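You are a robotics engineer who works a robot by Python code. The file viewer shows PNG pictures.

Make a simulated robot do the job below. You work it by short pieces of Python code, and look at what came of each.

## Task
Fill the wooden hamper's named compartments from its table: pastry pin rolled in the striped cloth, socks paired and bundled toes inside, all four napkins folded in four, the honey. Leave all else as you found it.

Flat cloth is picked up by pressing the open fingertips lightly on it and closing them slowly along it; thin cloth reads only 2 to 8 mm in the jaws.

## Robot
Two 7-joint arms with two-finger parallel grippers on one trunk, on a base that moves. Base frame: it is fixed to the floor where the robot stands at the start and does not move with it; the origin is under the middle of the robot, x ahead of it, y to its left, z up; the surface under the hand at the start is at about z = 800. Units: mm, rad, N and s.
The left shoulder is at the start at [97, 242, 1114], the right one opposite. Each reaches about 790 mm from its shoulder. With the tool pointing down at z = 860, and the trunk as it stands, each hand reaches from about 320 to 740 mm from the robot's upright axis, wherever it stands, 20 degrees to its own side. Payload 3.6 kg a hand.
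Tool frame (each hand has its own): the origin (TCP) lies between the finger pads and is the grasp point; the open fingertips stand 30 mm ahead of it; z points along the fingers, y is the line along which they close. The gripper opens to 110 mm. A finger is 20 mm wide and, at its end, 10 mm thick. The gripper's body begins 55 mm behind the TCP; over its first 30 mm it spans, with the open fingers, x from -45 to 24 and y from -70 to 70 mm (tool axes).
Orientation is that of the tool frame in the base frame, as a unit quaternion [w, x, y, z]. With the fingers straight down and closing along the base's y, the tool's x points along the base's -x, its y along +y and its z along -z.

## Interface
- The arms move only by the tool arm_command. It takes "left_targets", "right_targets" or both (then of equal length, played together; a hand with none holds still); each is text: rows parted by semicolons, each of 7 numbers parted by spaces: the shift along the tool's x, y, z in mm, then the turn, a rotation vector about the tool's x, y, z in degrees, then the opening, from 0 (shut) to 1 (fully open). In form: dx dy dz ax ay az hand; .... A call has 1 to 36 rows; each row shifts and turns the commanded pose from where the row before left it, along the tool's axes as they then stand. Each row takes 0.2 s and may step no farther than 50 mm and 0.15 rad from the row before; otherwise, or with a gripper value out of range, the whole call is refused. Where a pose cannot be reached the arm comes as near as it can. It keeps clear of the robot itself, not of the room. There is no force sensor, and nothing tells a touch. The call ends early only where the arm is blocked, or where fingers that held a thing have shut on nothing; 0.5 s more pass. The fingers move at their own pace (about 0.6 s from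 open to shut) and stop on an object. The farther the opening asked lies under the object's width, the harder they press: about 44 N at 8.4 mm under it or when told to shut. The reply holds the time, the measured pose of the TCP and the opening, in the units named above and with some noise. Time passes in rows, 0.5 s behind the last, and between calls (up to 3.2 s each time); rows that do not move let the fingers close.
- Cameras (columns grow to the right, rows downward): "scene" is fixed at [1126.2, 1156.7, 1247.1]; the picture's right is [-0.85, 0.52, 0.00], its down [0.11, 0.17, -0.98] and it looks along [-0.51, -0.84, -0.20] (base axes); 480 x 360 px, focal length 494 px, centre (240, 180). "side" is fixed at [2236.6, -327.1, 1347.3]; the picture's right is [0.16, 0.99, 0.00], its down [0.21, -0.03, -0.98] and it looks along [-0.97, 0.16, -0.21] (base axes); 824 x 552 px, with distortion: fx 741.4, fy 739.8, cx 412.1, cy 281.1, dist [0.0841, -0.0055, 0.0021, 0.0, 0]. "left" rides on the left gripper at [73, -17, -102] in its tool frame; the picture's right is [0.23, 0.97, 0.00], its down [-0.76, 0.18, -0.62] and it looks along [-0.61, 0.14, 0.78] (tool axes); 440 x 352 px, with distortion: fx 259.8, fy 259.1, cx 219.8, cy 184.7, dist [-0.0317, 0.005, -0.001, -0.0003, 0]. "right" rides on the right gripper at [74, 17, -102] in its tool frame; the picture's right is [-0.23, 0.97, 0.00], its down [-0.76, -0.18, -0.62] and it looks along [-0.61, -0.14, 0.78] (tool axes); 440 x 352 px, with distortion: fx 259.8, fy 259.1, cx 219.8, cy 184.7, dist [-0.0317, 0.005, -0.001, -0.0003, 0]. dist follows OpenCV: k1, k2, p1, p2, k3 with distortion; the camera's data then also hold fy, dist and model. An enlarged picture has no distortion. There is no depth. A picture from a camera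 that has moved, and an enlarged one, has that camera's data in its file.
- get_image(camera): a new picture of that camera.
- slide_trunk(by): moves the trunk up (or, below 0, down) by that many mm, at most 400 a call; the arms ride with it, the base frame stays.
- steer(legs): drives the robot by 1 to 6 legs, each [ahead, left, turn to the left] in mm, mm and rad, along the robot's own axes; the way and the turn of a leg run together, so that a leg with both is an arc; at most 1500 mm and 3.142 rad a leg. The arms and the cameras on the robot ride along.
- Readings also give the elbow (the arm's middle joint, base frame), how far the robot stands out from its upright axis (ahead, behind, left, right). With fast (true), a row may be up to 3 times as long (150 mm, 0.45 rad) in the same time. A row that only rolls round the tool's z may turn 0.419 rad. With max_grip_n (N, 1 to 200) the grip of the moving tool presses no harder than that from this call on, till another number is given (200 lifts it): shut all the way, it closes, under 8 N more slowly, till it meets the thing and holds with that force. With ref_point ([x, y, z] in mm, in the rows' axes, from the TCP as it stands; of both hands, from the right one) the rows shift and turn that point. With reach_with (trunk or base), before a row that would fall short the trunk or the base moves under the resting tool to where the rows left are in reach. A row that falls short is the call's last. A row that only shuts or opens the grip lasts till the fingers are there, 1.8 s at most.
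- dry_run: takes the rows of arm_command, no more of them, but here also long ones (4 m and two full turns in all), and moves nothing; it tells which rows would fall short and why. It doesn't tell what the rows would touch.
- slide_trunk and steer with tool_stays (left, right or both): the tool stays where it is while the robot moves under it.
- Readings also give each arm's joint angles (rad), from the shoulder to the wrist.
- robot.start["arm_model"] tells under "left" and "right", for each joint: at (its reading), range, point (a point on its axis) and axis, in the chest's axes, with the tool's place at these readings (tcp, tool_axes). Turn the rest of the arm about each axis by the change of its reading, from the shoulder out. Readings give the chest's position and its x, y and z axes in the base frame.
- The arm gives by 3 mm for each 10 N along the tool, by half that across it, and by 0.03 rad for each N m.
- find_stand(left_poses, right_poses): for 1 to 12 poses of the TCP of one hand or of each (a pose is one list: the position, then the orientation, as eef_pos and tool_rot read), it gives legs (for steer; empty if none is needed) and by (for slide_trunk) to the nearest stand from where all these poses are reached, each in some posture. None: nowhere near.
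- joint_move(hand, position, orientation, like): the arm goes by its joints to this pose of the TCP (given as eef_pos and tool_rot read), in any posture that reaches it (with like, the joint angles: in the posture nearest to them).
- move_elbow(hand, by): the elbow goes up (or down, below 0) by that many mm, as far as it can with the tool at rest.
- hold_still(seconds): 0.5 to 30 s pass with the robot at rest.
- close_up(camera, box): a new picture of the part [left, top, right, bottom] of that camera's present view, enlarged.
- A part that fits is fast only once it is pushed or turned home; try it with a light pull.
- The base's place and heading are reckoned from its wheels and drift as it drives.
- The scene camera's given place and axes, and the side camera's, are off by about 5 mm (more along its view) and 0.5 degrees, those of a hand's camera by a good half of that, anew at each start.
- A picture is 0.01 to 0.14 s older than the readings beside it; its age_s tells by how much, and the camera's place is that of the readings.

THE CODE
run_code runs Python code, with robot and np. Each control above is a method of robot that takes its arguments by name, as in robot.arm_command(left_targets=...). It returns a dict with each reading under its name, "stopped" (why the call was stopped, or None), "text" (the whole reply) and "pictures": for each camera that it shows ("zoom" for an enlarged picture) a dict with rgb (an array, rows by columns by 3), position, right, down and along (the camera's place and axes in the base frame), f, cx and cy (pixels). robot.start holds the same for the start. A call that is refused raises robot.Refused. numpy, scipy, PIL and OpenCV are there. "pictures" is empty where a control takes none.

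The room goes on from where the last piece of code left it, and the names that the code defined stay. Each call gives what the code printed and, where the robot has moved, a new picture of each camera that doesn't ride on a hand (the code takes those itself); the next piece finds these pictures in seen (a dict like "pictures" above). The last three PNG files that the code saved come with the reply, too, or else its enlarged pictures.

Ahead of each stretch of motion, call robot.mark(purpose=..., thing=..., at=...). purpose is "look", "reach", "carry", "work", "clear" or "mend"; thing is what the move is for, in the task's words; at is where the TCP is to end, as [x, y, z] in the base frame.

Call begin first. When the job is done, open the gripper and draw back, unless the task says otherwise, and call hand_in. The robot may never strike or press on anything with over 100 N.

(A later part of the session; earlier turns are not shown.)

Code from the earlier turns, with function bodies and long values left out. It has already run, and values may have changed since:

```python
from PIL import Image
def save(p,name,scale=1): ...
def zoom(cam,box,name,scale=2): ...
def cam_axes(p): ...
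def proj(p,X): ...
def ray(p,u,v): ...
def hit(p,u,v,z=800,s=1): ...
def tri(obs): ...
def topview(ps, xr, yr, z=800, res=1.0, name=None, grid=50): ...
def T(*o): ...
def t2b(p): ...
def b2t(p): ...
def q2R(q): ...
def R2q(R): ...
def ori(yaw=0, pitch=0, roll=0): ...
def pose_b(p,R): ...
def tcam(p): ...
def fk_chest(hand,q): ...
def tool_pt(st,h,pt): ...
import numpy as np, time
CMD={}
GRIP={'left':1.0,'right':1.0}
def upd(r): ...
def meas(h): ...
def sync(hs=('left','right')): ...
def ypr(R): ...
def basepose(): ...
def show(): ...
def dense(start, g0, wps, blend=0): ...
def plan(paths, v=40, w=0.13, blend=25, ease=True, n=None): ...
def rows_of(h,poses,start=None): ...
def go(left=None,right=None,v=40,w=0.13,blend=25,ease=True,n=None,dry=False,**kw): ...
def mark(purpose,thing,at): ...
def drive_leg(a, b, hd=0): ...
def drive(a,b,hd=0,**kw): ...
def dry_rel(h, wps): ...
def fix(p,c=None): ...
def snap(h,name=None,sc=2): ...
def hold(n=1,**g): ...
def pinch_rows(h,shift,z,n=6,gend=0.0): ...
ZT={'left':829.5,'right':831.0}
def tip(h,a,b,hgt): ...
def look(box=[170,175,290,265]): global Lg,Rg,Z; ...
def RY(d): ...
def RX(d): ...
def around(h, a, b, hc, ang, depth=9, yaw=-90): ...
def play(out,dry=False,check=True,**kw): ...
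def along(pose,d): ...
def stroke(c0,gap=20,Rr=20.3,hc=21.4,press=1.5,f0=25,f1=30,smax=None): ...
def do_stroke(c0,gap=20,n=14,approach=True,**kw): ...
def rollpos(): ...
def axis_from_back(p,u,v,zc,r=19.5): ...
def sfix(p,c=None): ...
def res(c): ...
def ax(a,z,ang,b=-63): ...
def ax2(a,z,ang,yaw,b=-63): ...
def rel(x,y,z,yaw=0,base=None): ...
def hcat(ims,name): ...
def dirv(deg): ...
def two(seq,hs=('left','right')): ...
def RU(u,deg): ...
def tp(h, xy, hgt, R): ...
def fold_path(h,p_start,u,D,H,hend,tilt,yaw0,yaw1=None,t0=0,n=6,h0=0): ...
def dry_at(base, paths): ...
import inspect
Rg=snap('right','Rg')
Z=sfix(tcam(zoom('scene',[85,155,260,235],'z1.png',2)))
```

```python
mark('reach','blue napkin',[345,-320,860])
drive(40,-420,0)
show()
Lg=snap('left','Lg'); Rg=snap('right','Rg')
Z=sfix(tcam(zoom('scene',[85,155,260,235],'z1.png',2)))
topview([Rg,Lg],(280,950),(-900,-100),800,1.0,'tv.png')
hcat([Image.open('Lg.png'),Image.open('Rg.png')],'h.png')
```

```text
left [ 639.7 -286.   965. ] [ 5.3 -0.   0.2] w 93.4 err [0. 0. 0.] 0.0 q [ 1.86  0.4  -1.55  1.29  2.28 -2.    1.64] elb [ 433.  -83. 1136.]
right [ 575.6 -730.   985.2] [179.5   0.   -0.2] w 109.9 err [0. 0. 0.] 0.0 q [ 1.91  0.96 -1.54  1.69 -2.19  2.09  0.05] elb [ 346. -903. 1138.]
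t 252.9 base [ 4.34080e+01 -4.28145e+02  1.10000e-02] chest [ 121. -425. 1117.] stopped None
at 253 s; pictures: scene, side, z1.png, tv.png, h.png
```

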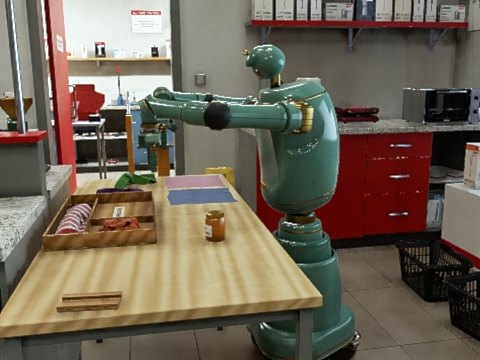

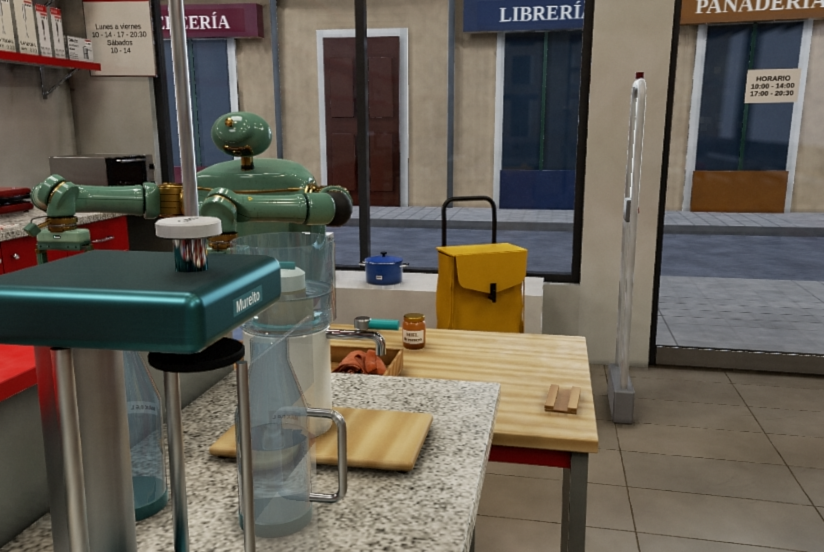

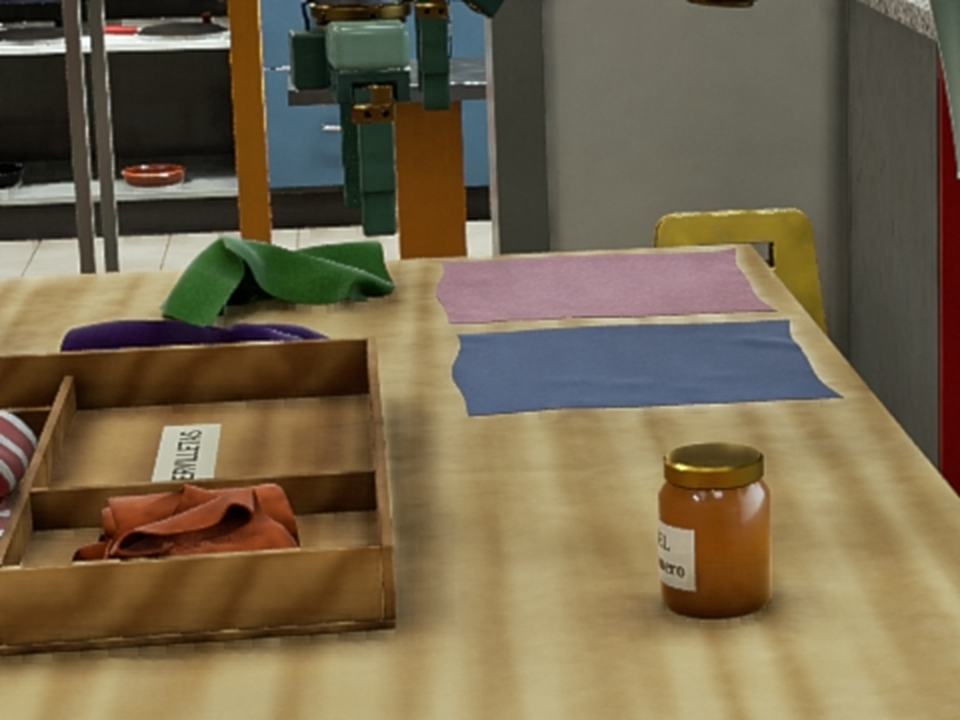

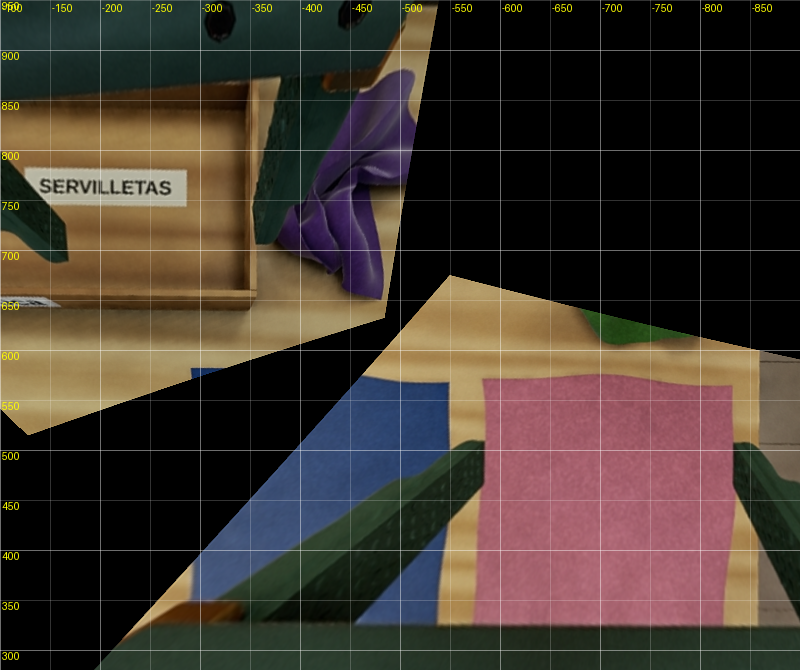

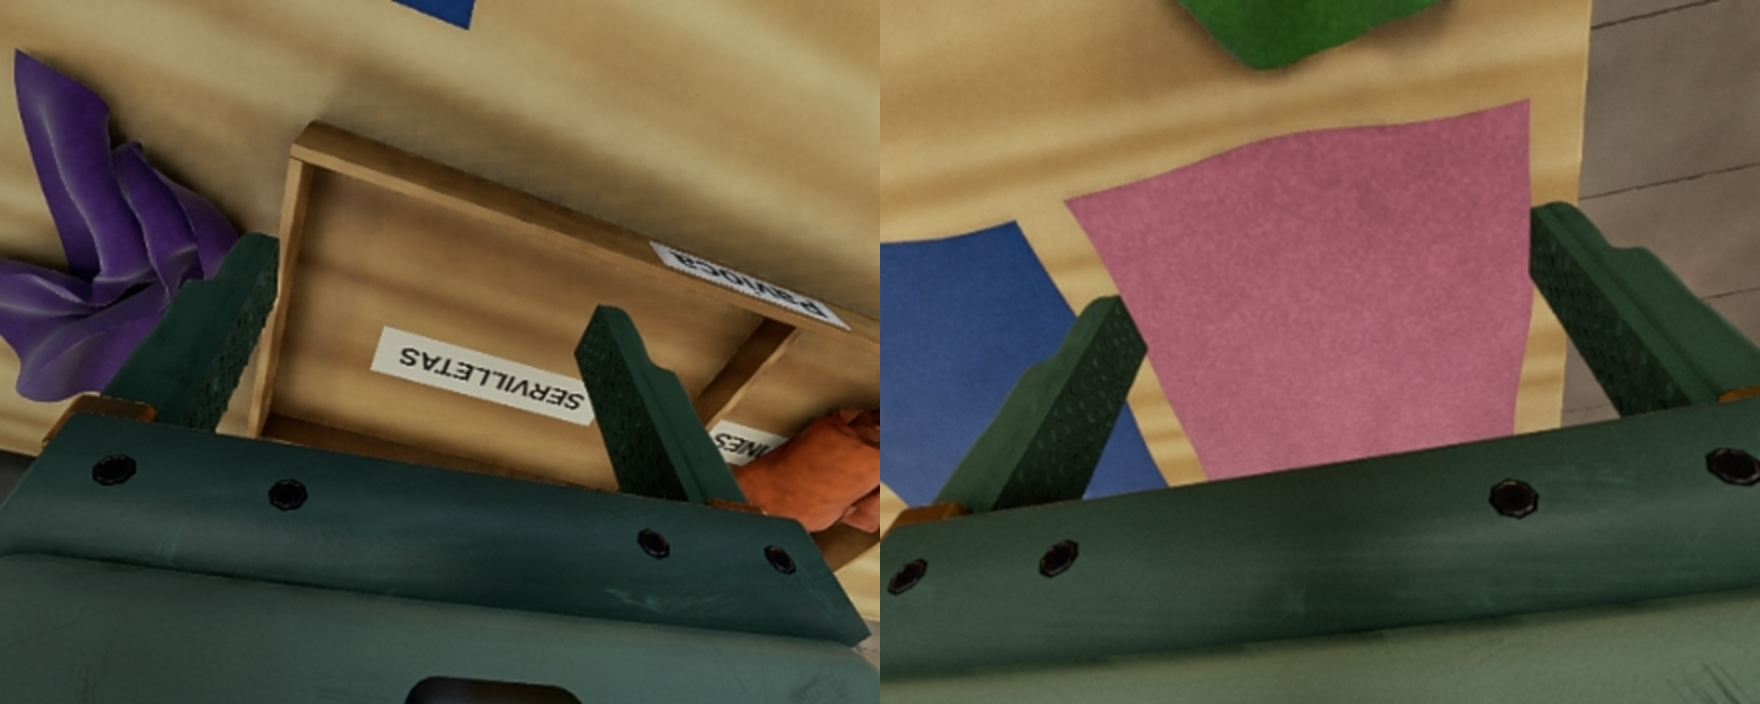

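```python
mark('reach','blue napkin',[347,-316,830])
go(left=[(tip('left',347,-316,40),ori(-90),0.31)],right=[(tip('right',335,-512,40),ori(90),0.31)])
show()
Lg=snap('left','Lg'); Rg=snap('right','Rg')
a=topview([Lg],(280,620),(-600,-240),801,0.6); b=topview([Rg],(280,620),(-600,-240),801,0.6)
hcat([a,b],'tv.png')
hcat([Image.open('Lg.png'),Image.open('Rg.png')],'h.png')
```

```text
left [ 347.  -315.3  869.4] [-89.8  -0.    0.2] w 35.4 err [ 0.   0.7 -0.1] 0.2 q [ 1.51  0.58 -1.55  2.47  2.01 -2.06  0.99] elb [ 402.  -32. 1038.]
right [ 335.3 -512.2  871.1] [90.1 -0.   0.2] w 32.9 err [ 0.3 -0.2  0.1] 0.2 q [ 1.35  0.49 -1.41  2.48 -2.72  2.32  2.64] elb [ 407. -785.  994.]
t 257.2 base [ 4.34320e+01 -4.27923e+02  1.10000e-02] chest [ 121. -424. 1117.] stopped None
at 257 s; pictures: scene, side, Rg.png, tv.png, h.png
```

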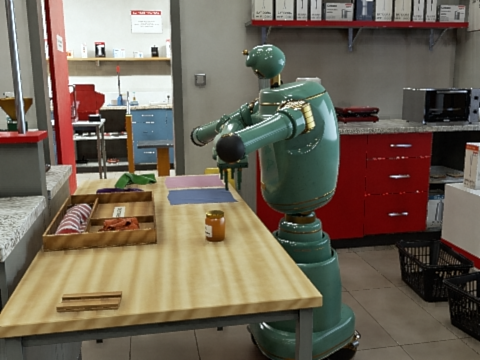

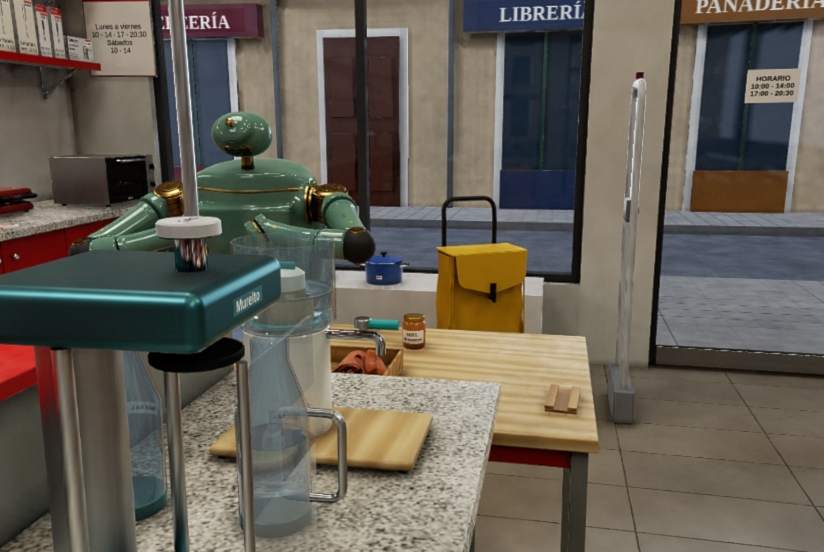

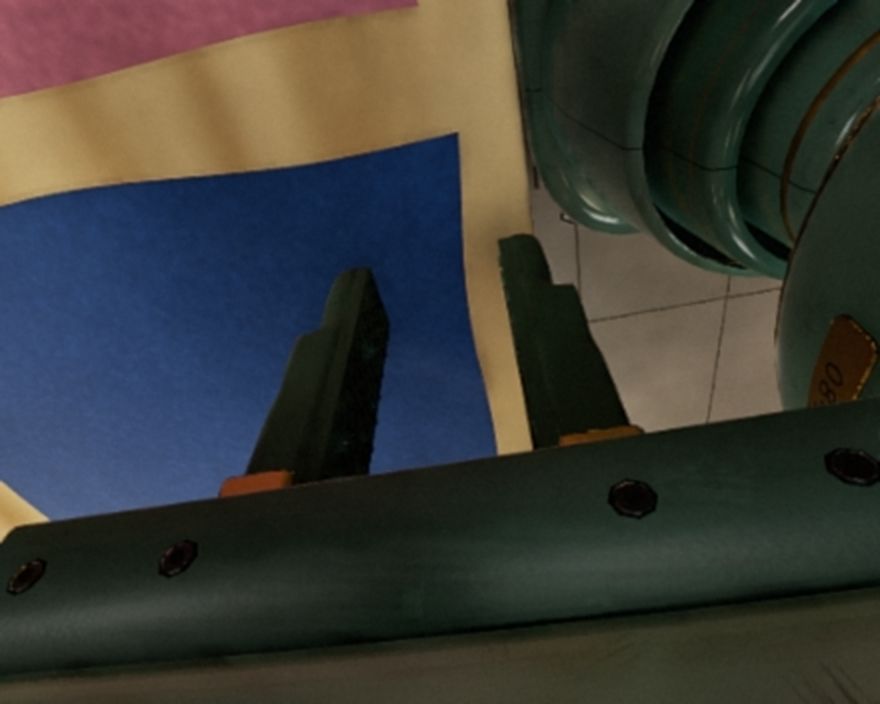

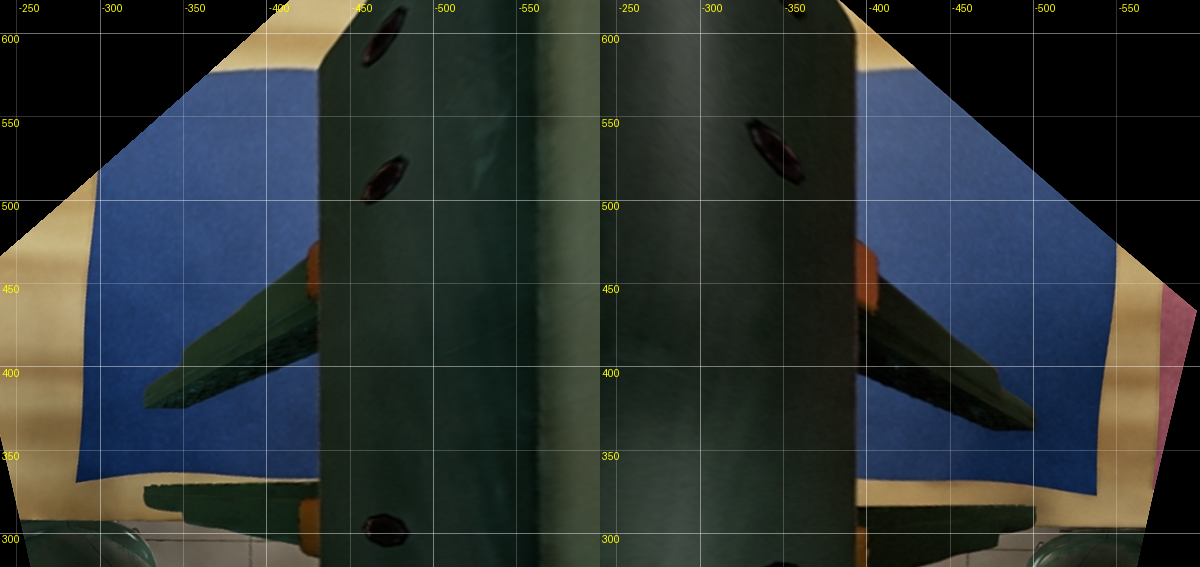

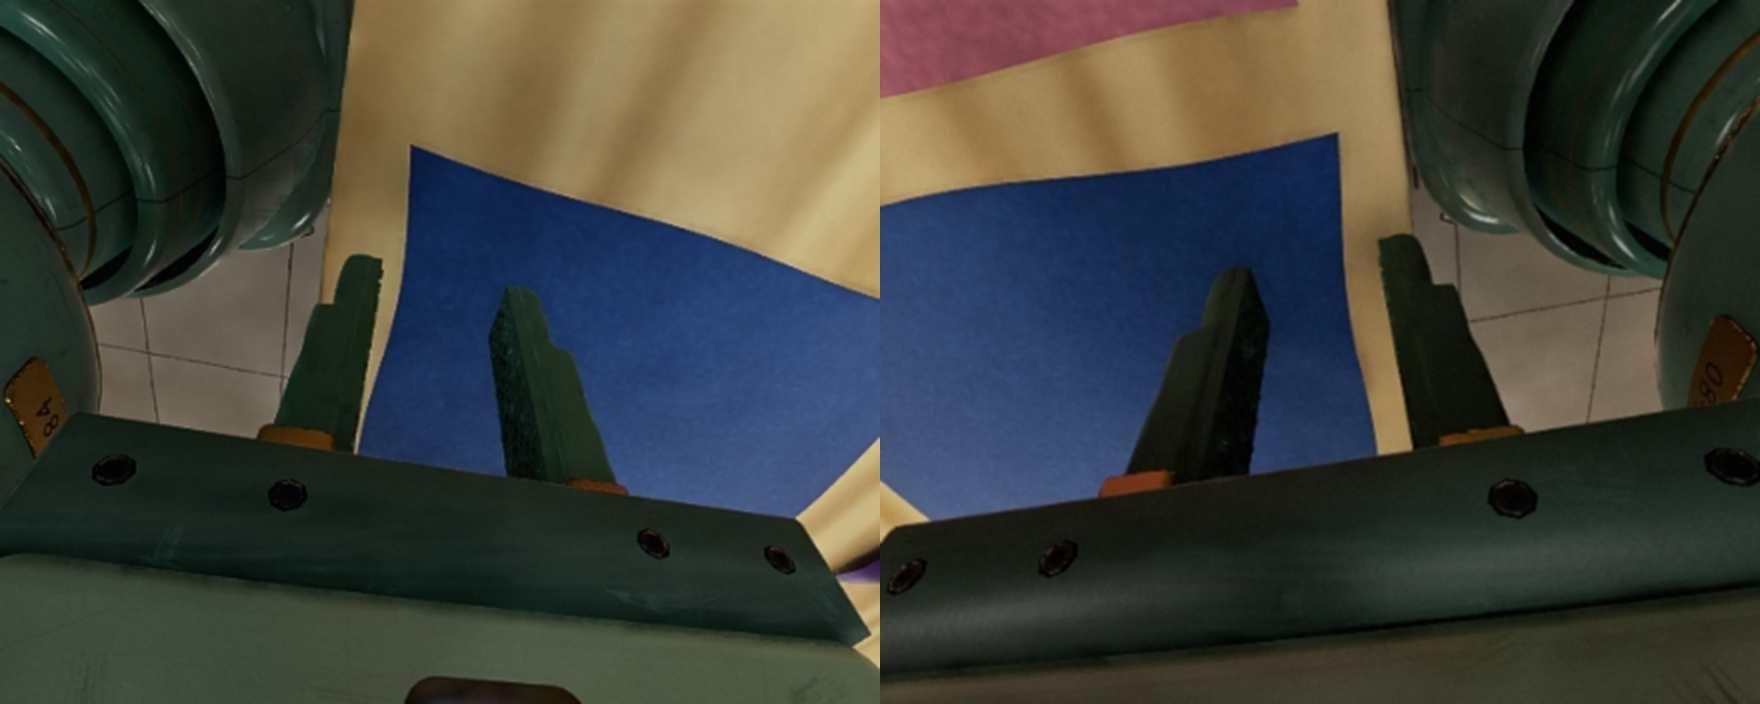

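```python
mark('reach','blue napkin',[356,-312,828])
go(left=[(tip('left',355,-312,10),ori(-92),None),(tip('left',355.5,-312,-2),ori(-92),None)],right=[(tip('right',346,-511,10),ori(88),None),(tip('right',346,-511,-2),ori(88),None)],v=25,blend=5)
show()
mark('work','blue napkin',[371,-312,828])
play({'left':pinch_rows('left',(16,-0.5),ZT['left']-2),'right':pinch_rows('right',(15,-0.5),ZT['right']-2)})
show()
Lg=snap('left','Lg'); Rg=snap('right','Rg')
hcat([Image.open('Lg.png'),Image.open('Rg.png')],'h.png')
Z=sfix(tcam(zoom('scene',[150,165,250,225],'z1.png',2)))
```

```text
left [ 355.7 -311.6  830.3] [-92.1  -0.3   0.4] w 32.4 err [0.2 0.4 2.8] 0.5 q [ 1.36  0.61 -1.55  2.41  1.86 -2.07  0.86] elb [ 384.  -25. 1001.]
right [ 345.6 -511.2  830.6] [88.2 -0.2 -0. ] w 32.9 err [-0.4 -0.2  1.6] 0.2 q [ 1.27  0.52 -1.48  2.4  -2.8   2.23  2.64] elb [ 392. -792.  973.]
t 258.6 base [ 4.34320e+01 -4.27923e+02  1.10000e-02] chest [ 120. -424. 1118.] stopped None
left [ 370.3 -312.2  830.3] [-91.8   0.3   0.2] w 0.0 err [-1.2  0.3  2.8] 0.4 q [ 1.36  0.62 -1.52  2.37  1.87 -2.05  0.8 ] elb [ 382.  -22. 1002.]
right [ 359.8 -511.5  831.2] [88.   0.3  0.1] w 1.9 err [-1.2 -0.   2.2] 0.3 q [ 1.27  0.54 -1.46  2.37 -2.78  2.21  2.6 ] elb [ 392. -797.  976.]
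t 260.1 base [ 4.34320e+01 -4.27923e+02  1.10000e-02] chest [ 120. -424. 1117.] stopped None
at 260 s; pictures: scene, side, Rg.png, h.png, z1.png
```

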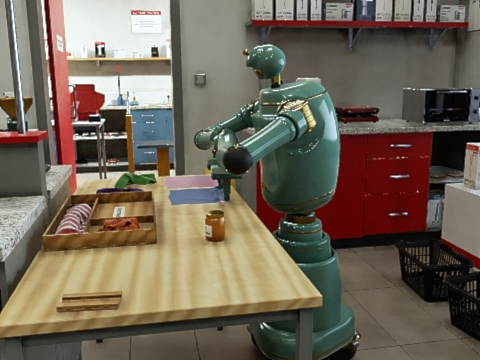

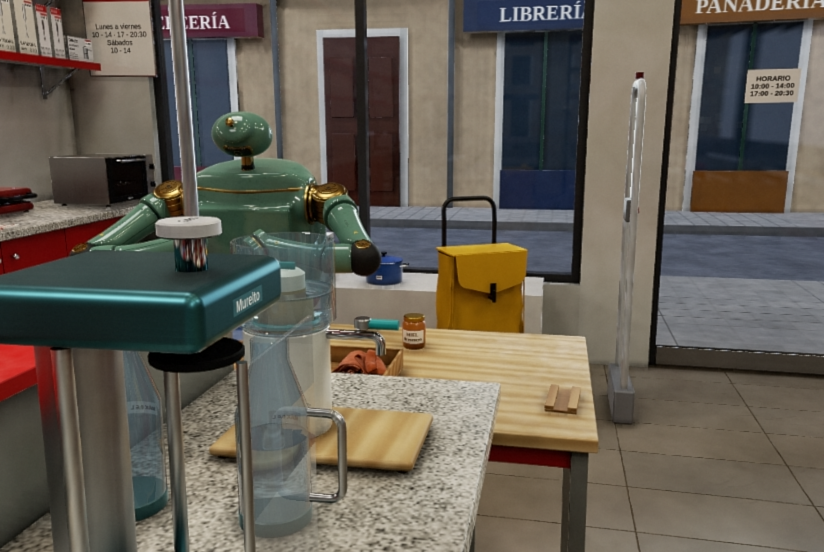

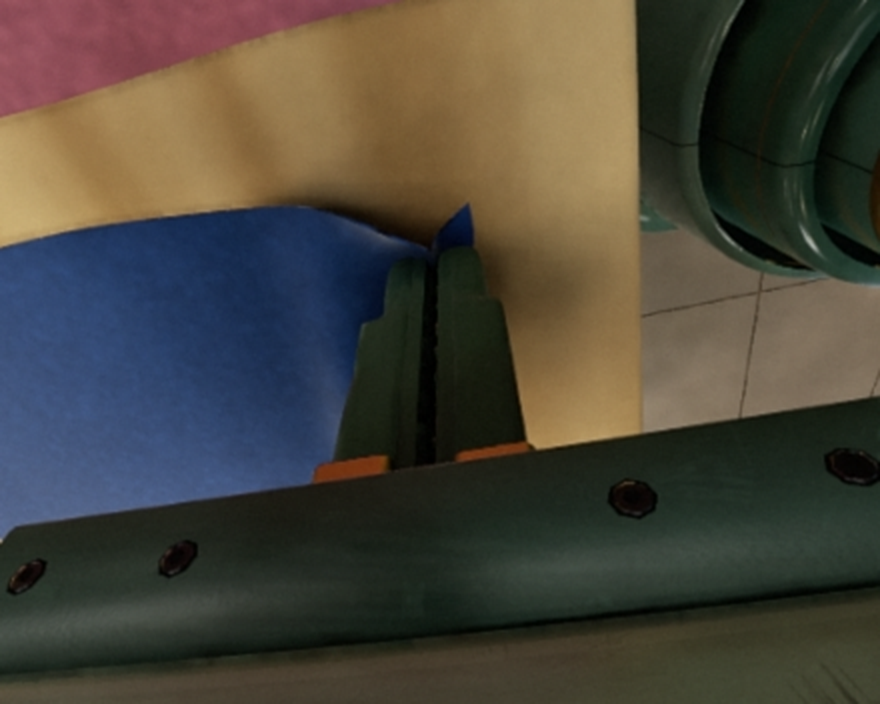

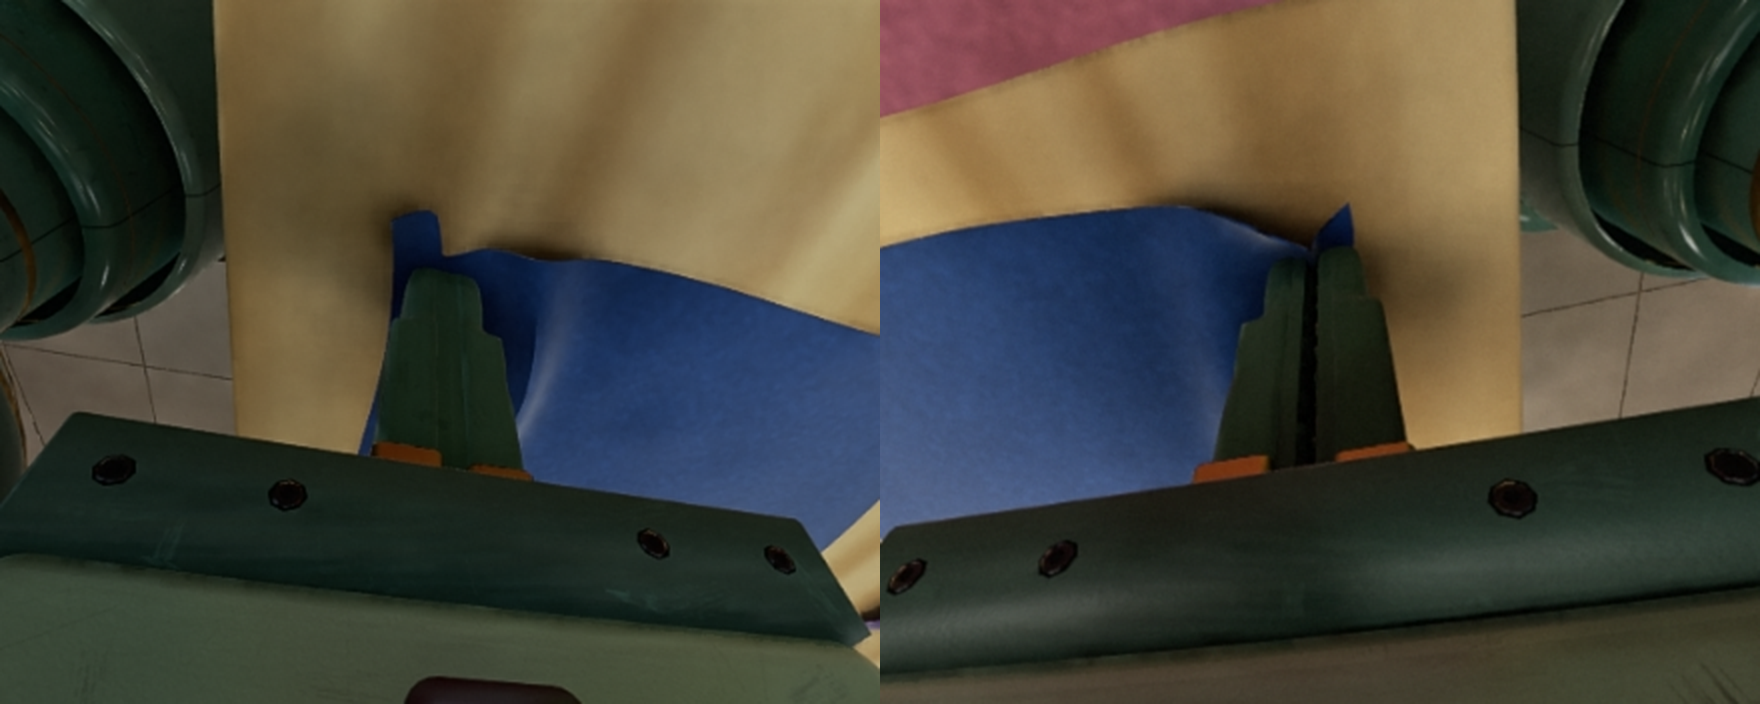

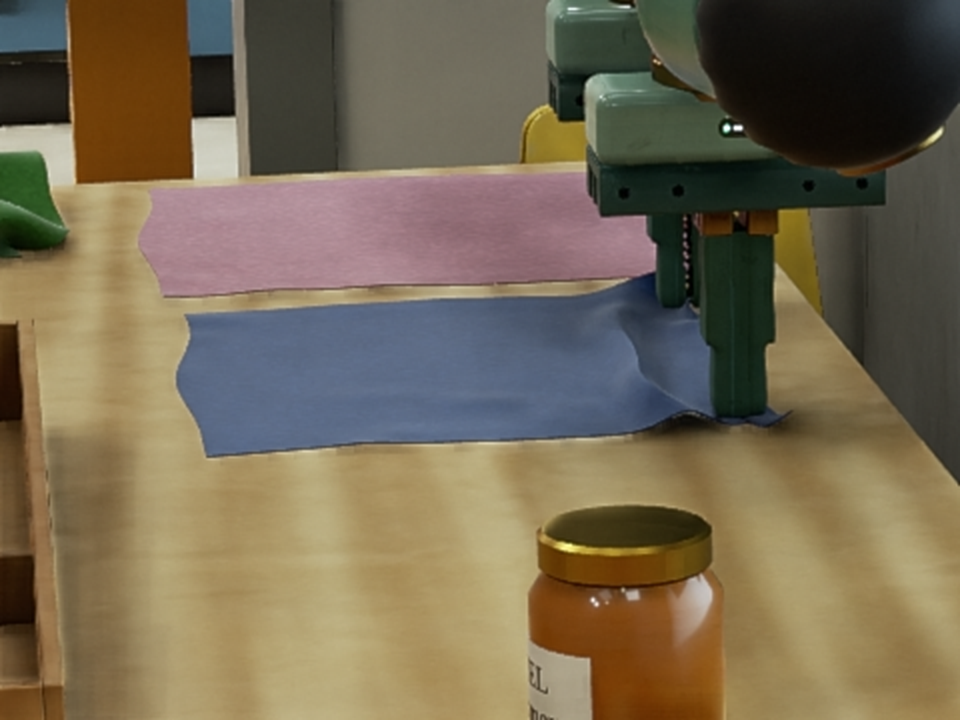

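```python
a=zoom('left',[150,70,310,198],'za.png',2); b=zoom('right',[130,70,290,198],'zb.png',2)
hcat([Image.open('za.png'),Image.open('zb.png')],'h.png')
Z=sfix(tcam(zoom('scene',[205,180,245,210],'z1.png',2)))
a=topview([Lg],(280,480),(-420,-240),801,0.3); b=topview([Rg],(280,480),(-600,-420),801,0.3)
hcat([a,b],'tv.png')
```

```text
at 260 s; pictures: h.png, z1.png, tv.png
```

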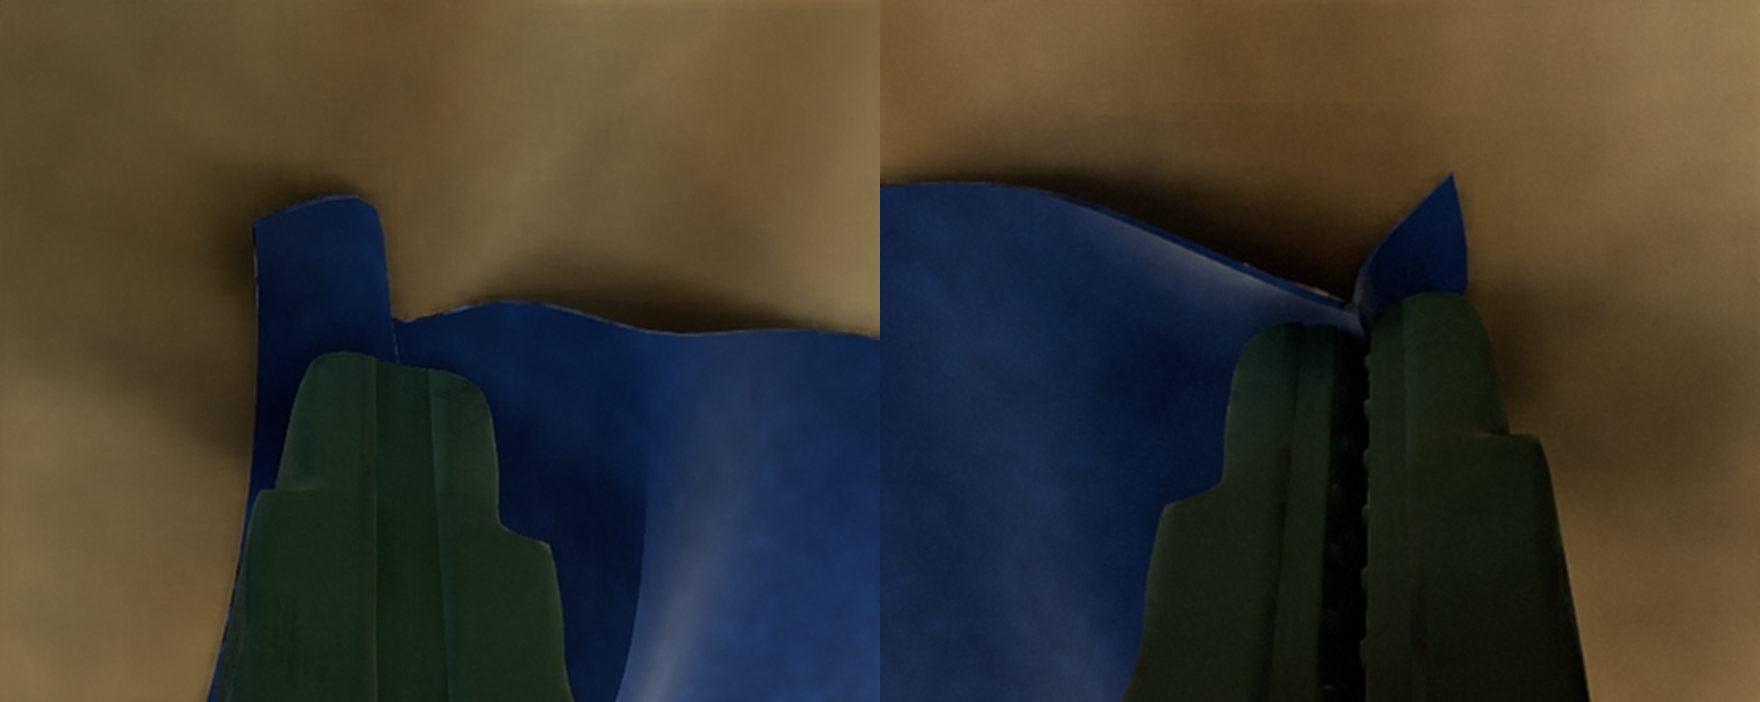

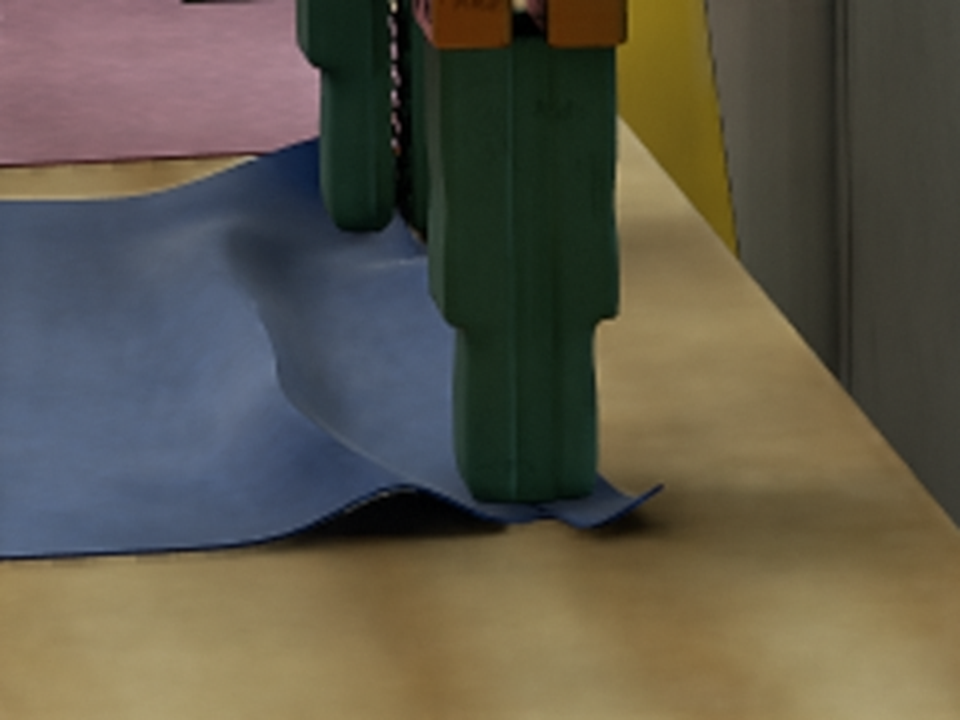

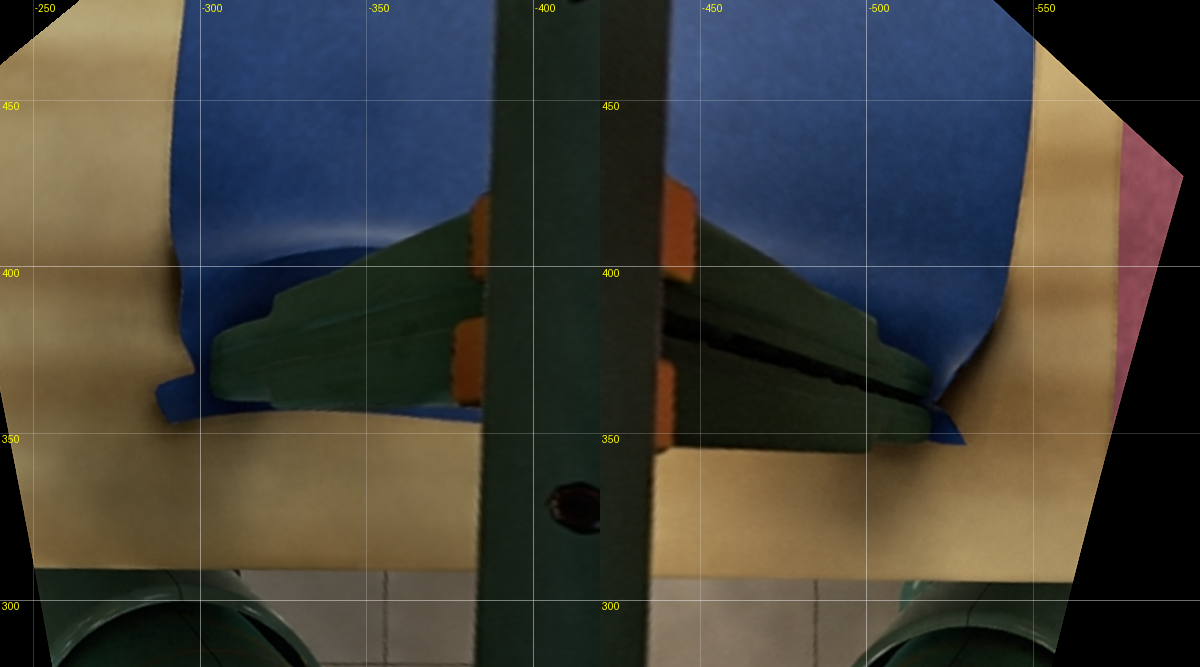

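```python
mark('mend','blue napkin',[368,-315,845])
go(left=[(tip('left',371,-312.5,10),None,0.0),(tip('left',368,-315,18),None,0.46)],v=15,blend=3)
show()
Lg=snap('left','Lg'); Rg=snap('right','Rg')
Z=sfix(tcam(zoom('scene',[195,175,255,220],'z1.png',2)))
a=topview([Lg],(280,480),(-420,-240),801,0.3); b=topview([Rg],(280,480),(-600,-420),801,0.3)
hcat([a,b],'tv.png')
hcat([Image.open('Lg.png'),Image.open('Rg.png')],'h.png')
```

```text
left [ 368.  -313.4  847.7] [-92.2   0.1   0.3] w 50.5 err [-0.   1.6  0.2] 0.4 q [ 1.43  0.61 -1.53  2.39  1.94 -2.06  0.84] elb [ 391.  -26. 1018.]
right [ 360.3 -511.9  831.1] [87.9  0.3 -0. ] w 1.9 err [-0.7 -0.4  2.1] 0.3 q [ 1.27  0.54 -1.46  2.37 -2.78  2.21  2.6 ] elb [ 392. -797.  976.]
t 261.1 base [ 4.35260e+01 -4.27889e+02  1.10000e-02] chest [ 121. -424. 1117.] stopped None
at 261 s; pictures: scene, side, z1.png, tv.png, h.png
```

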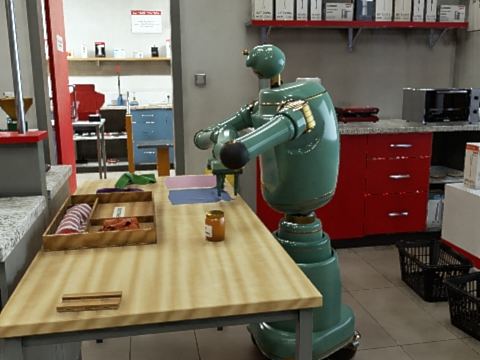

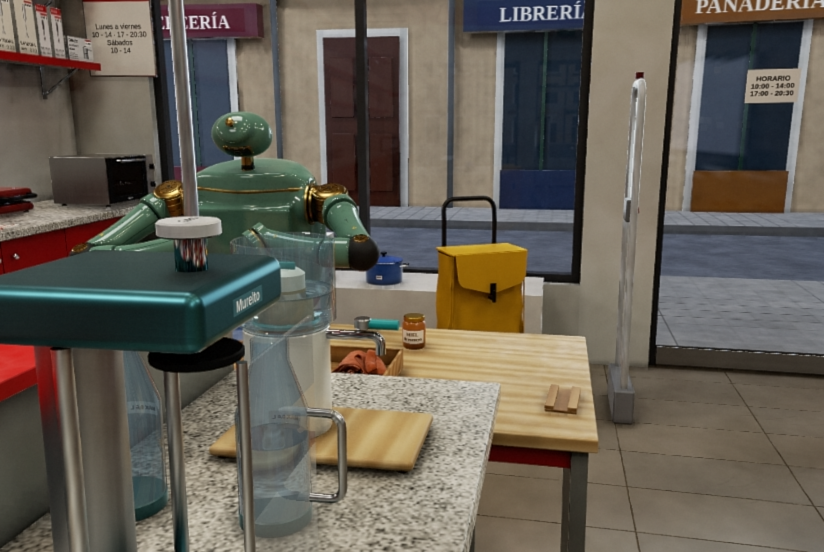

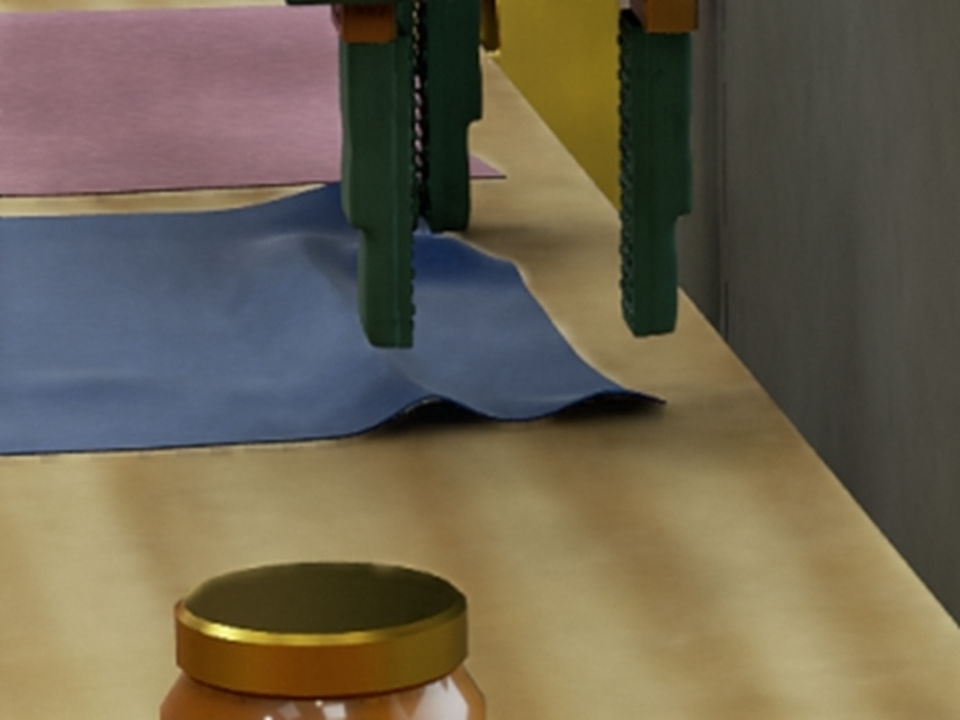

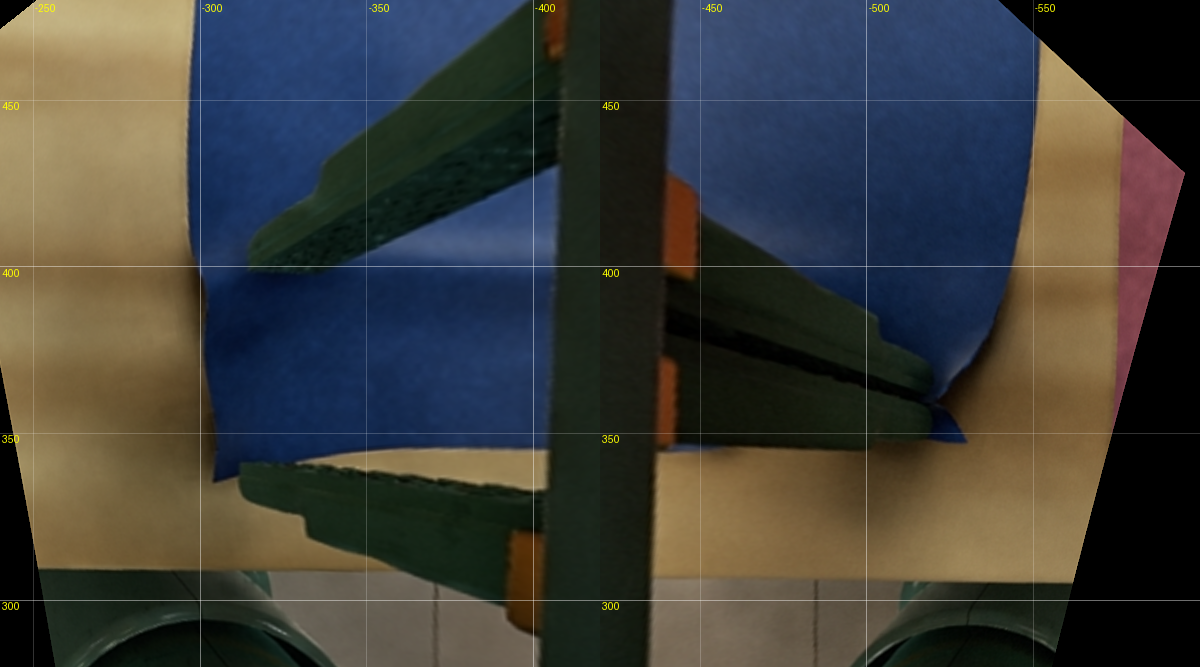

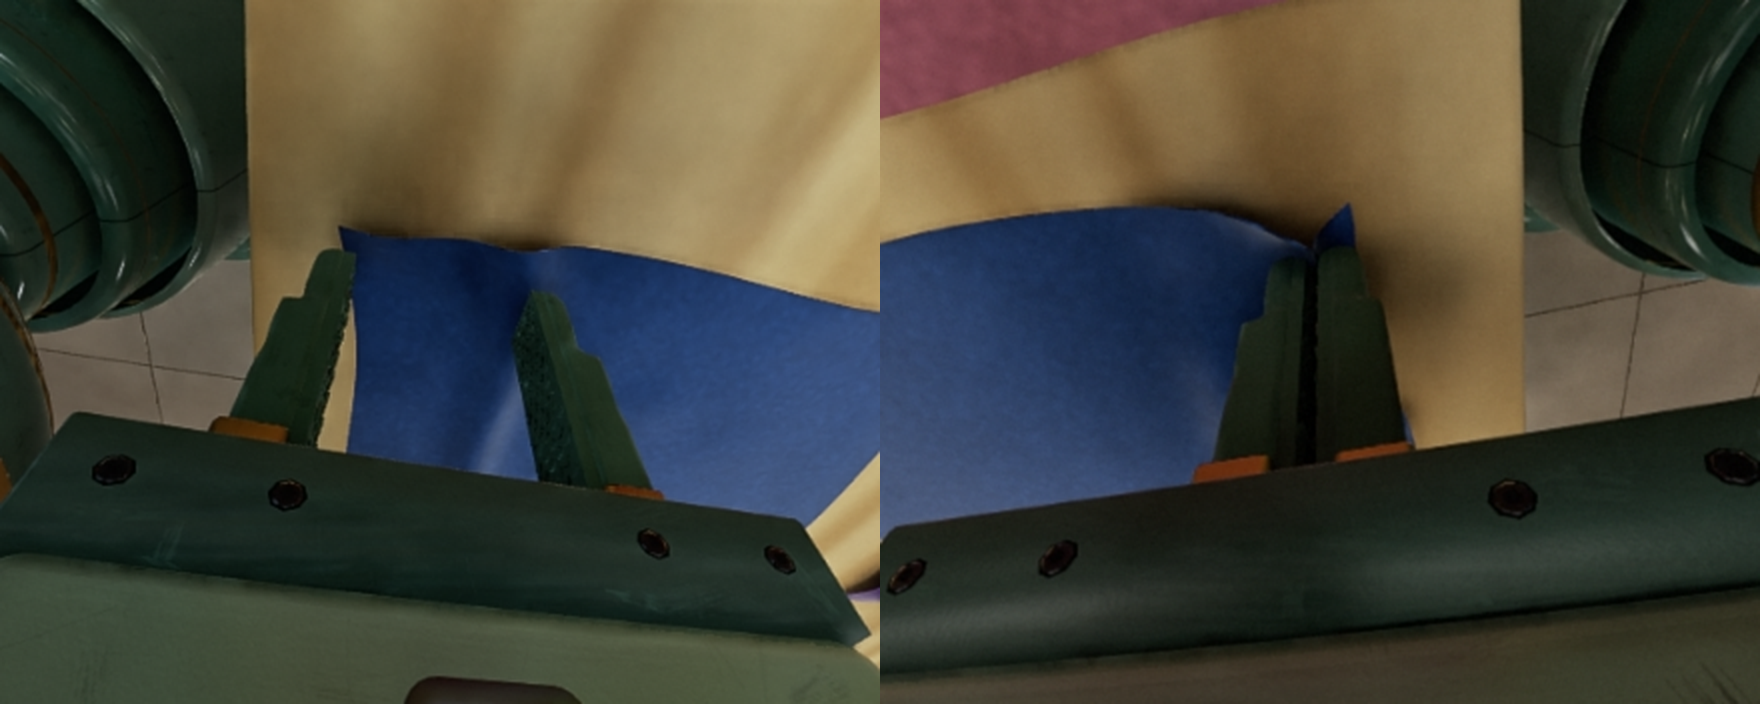

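```python
mark('mend','blue napkin',[369,-322,828])
go(left=[(tip('left',369,-322,6),ori(-92,0,0),None),(tip('left',369,-322,-1.5),None,None)],v=15,blend=3)
show()
play({'left':pinch_rows('left',(18,-0.5),ZT['left']-1.5,n=8)})
show()
Lg=snap('left','Lg'); Rg=snap('right','Rg')
Z=sfix(tcam(zoom('scene',[195,175,255,220],'z1.png',2)))
hcat([Image.open('Lg.png'),Image.open('Rg.png')],'h.png')
```

```text
left [ 369.1 -321.3  830.2] [-92.4   0.    0.3] w 50.5 err [0.1 0.7 2.2] 0.5 q [ 1.38  0.58 -1.55  2.35  1.87 -2.05  0.82] elb [ 390.  -33. 1004.]
right [ 360.2 -511.9  831.1] [87.9  0.3 -0. ] w 1.9 err [-0.8 -0.4  2.1] 0.3 q [ 1.27  0.54 -1.46  2.37 -2.78  2.21  2.6 ] elb [ 392. -797.  976.]
t 261.9 base [ 4.34320e+01 -4.27923e+02  1.10000e-02] chest [ 120. -424. 1118.] stopped None
left [ 387.5 -322.1  830.2] [-92.  -0.   0.] w 1.9 err [0.5 0.4 2.2] 0.0 q [ 1.39  0.58 -1.52  2.29  1.88 -2.04  0.75] elb [ 390.  -33. 1006.]
right [ 360.2 -511.9  831.1] [87.9  0.3 -0. ] w 1.9 err [-0.8 -0.4  2.1] 0.3 q [ 1.27  0.54 -1.46  2.37 -2.78  2.21  2.6 ] elb [ 392. -797.  976.]
t 264.0 base [ 4.34320e+01 -4.27923e+02  1.10000e-02] chest [ 120. -424. 1117.] stopped None
at 264 s; pictures: scene, side, Rg.png, z1.png, h.png
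```

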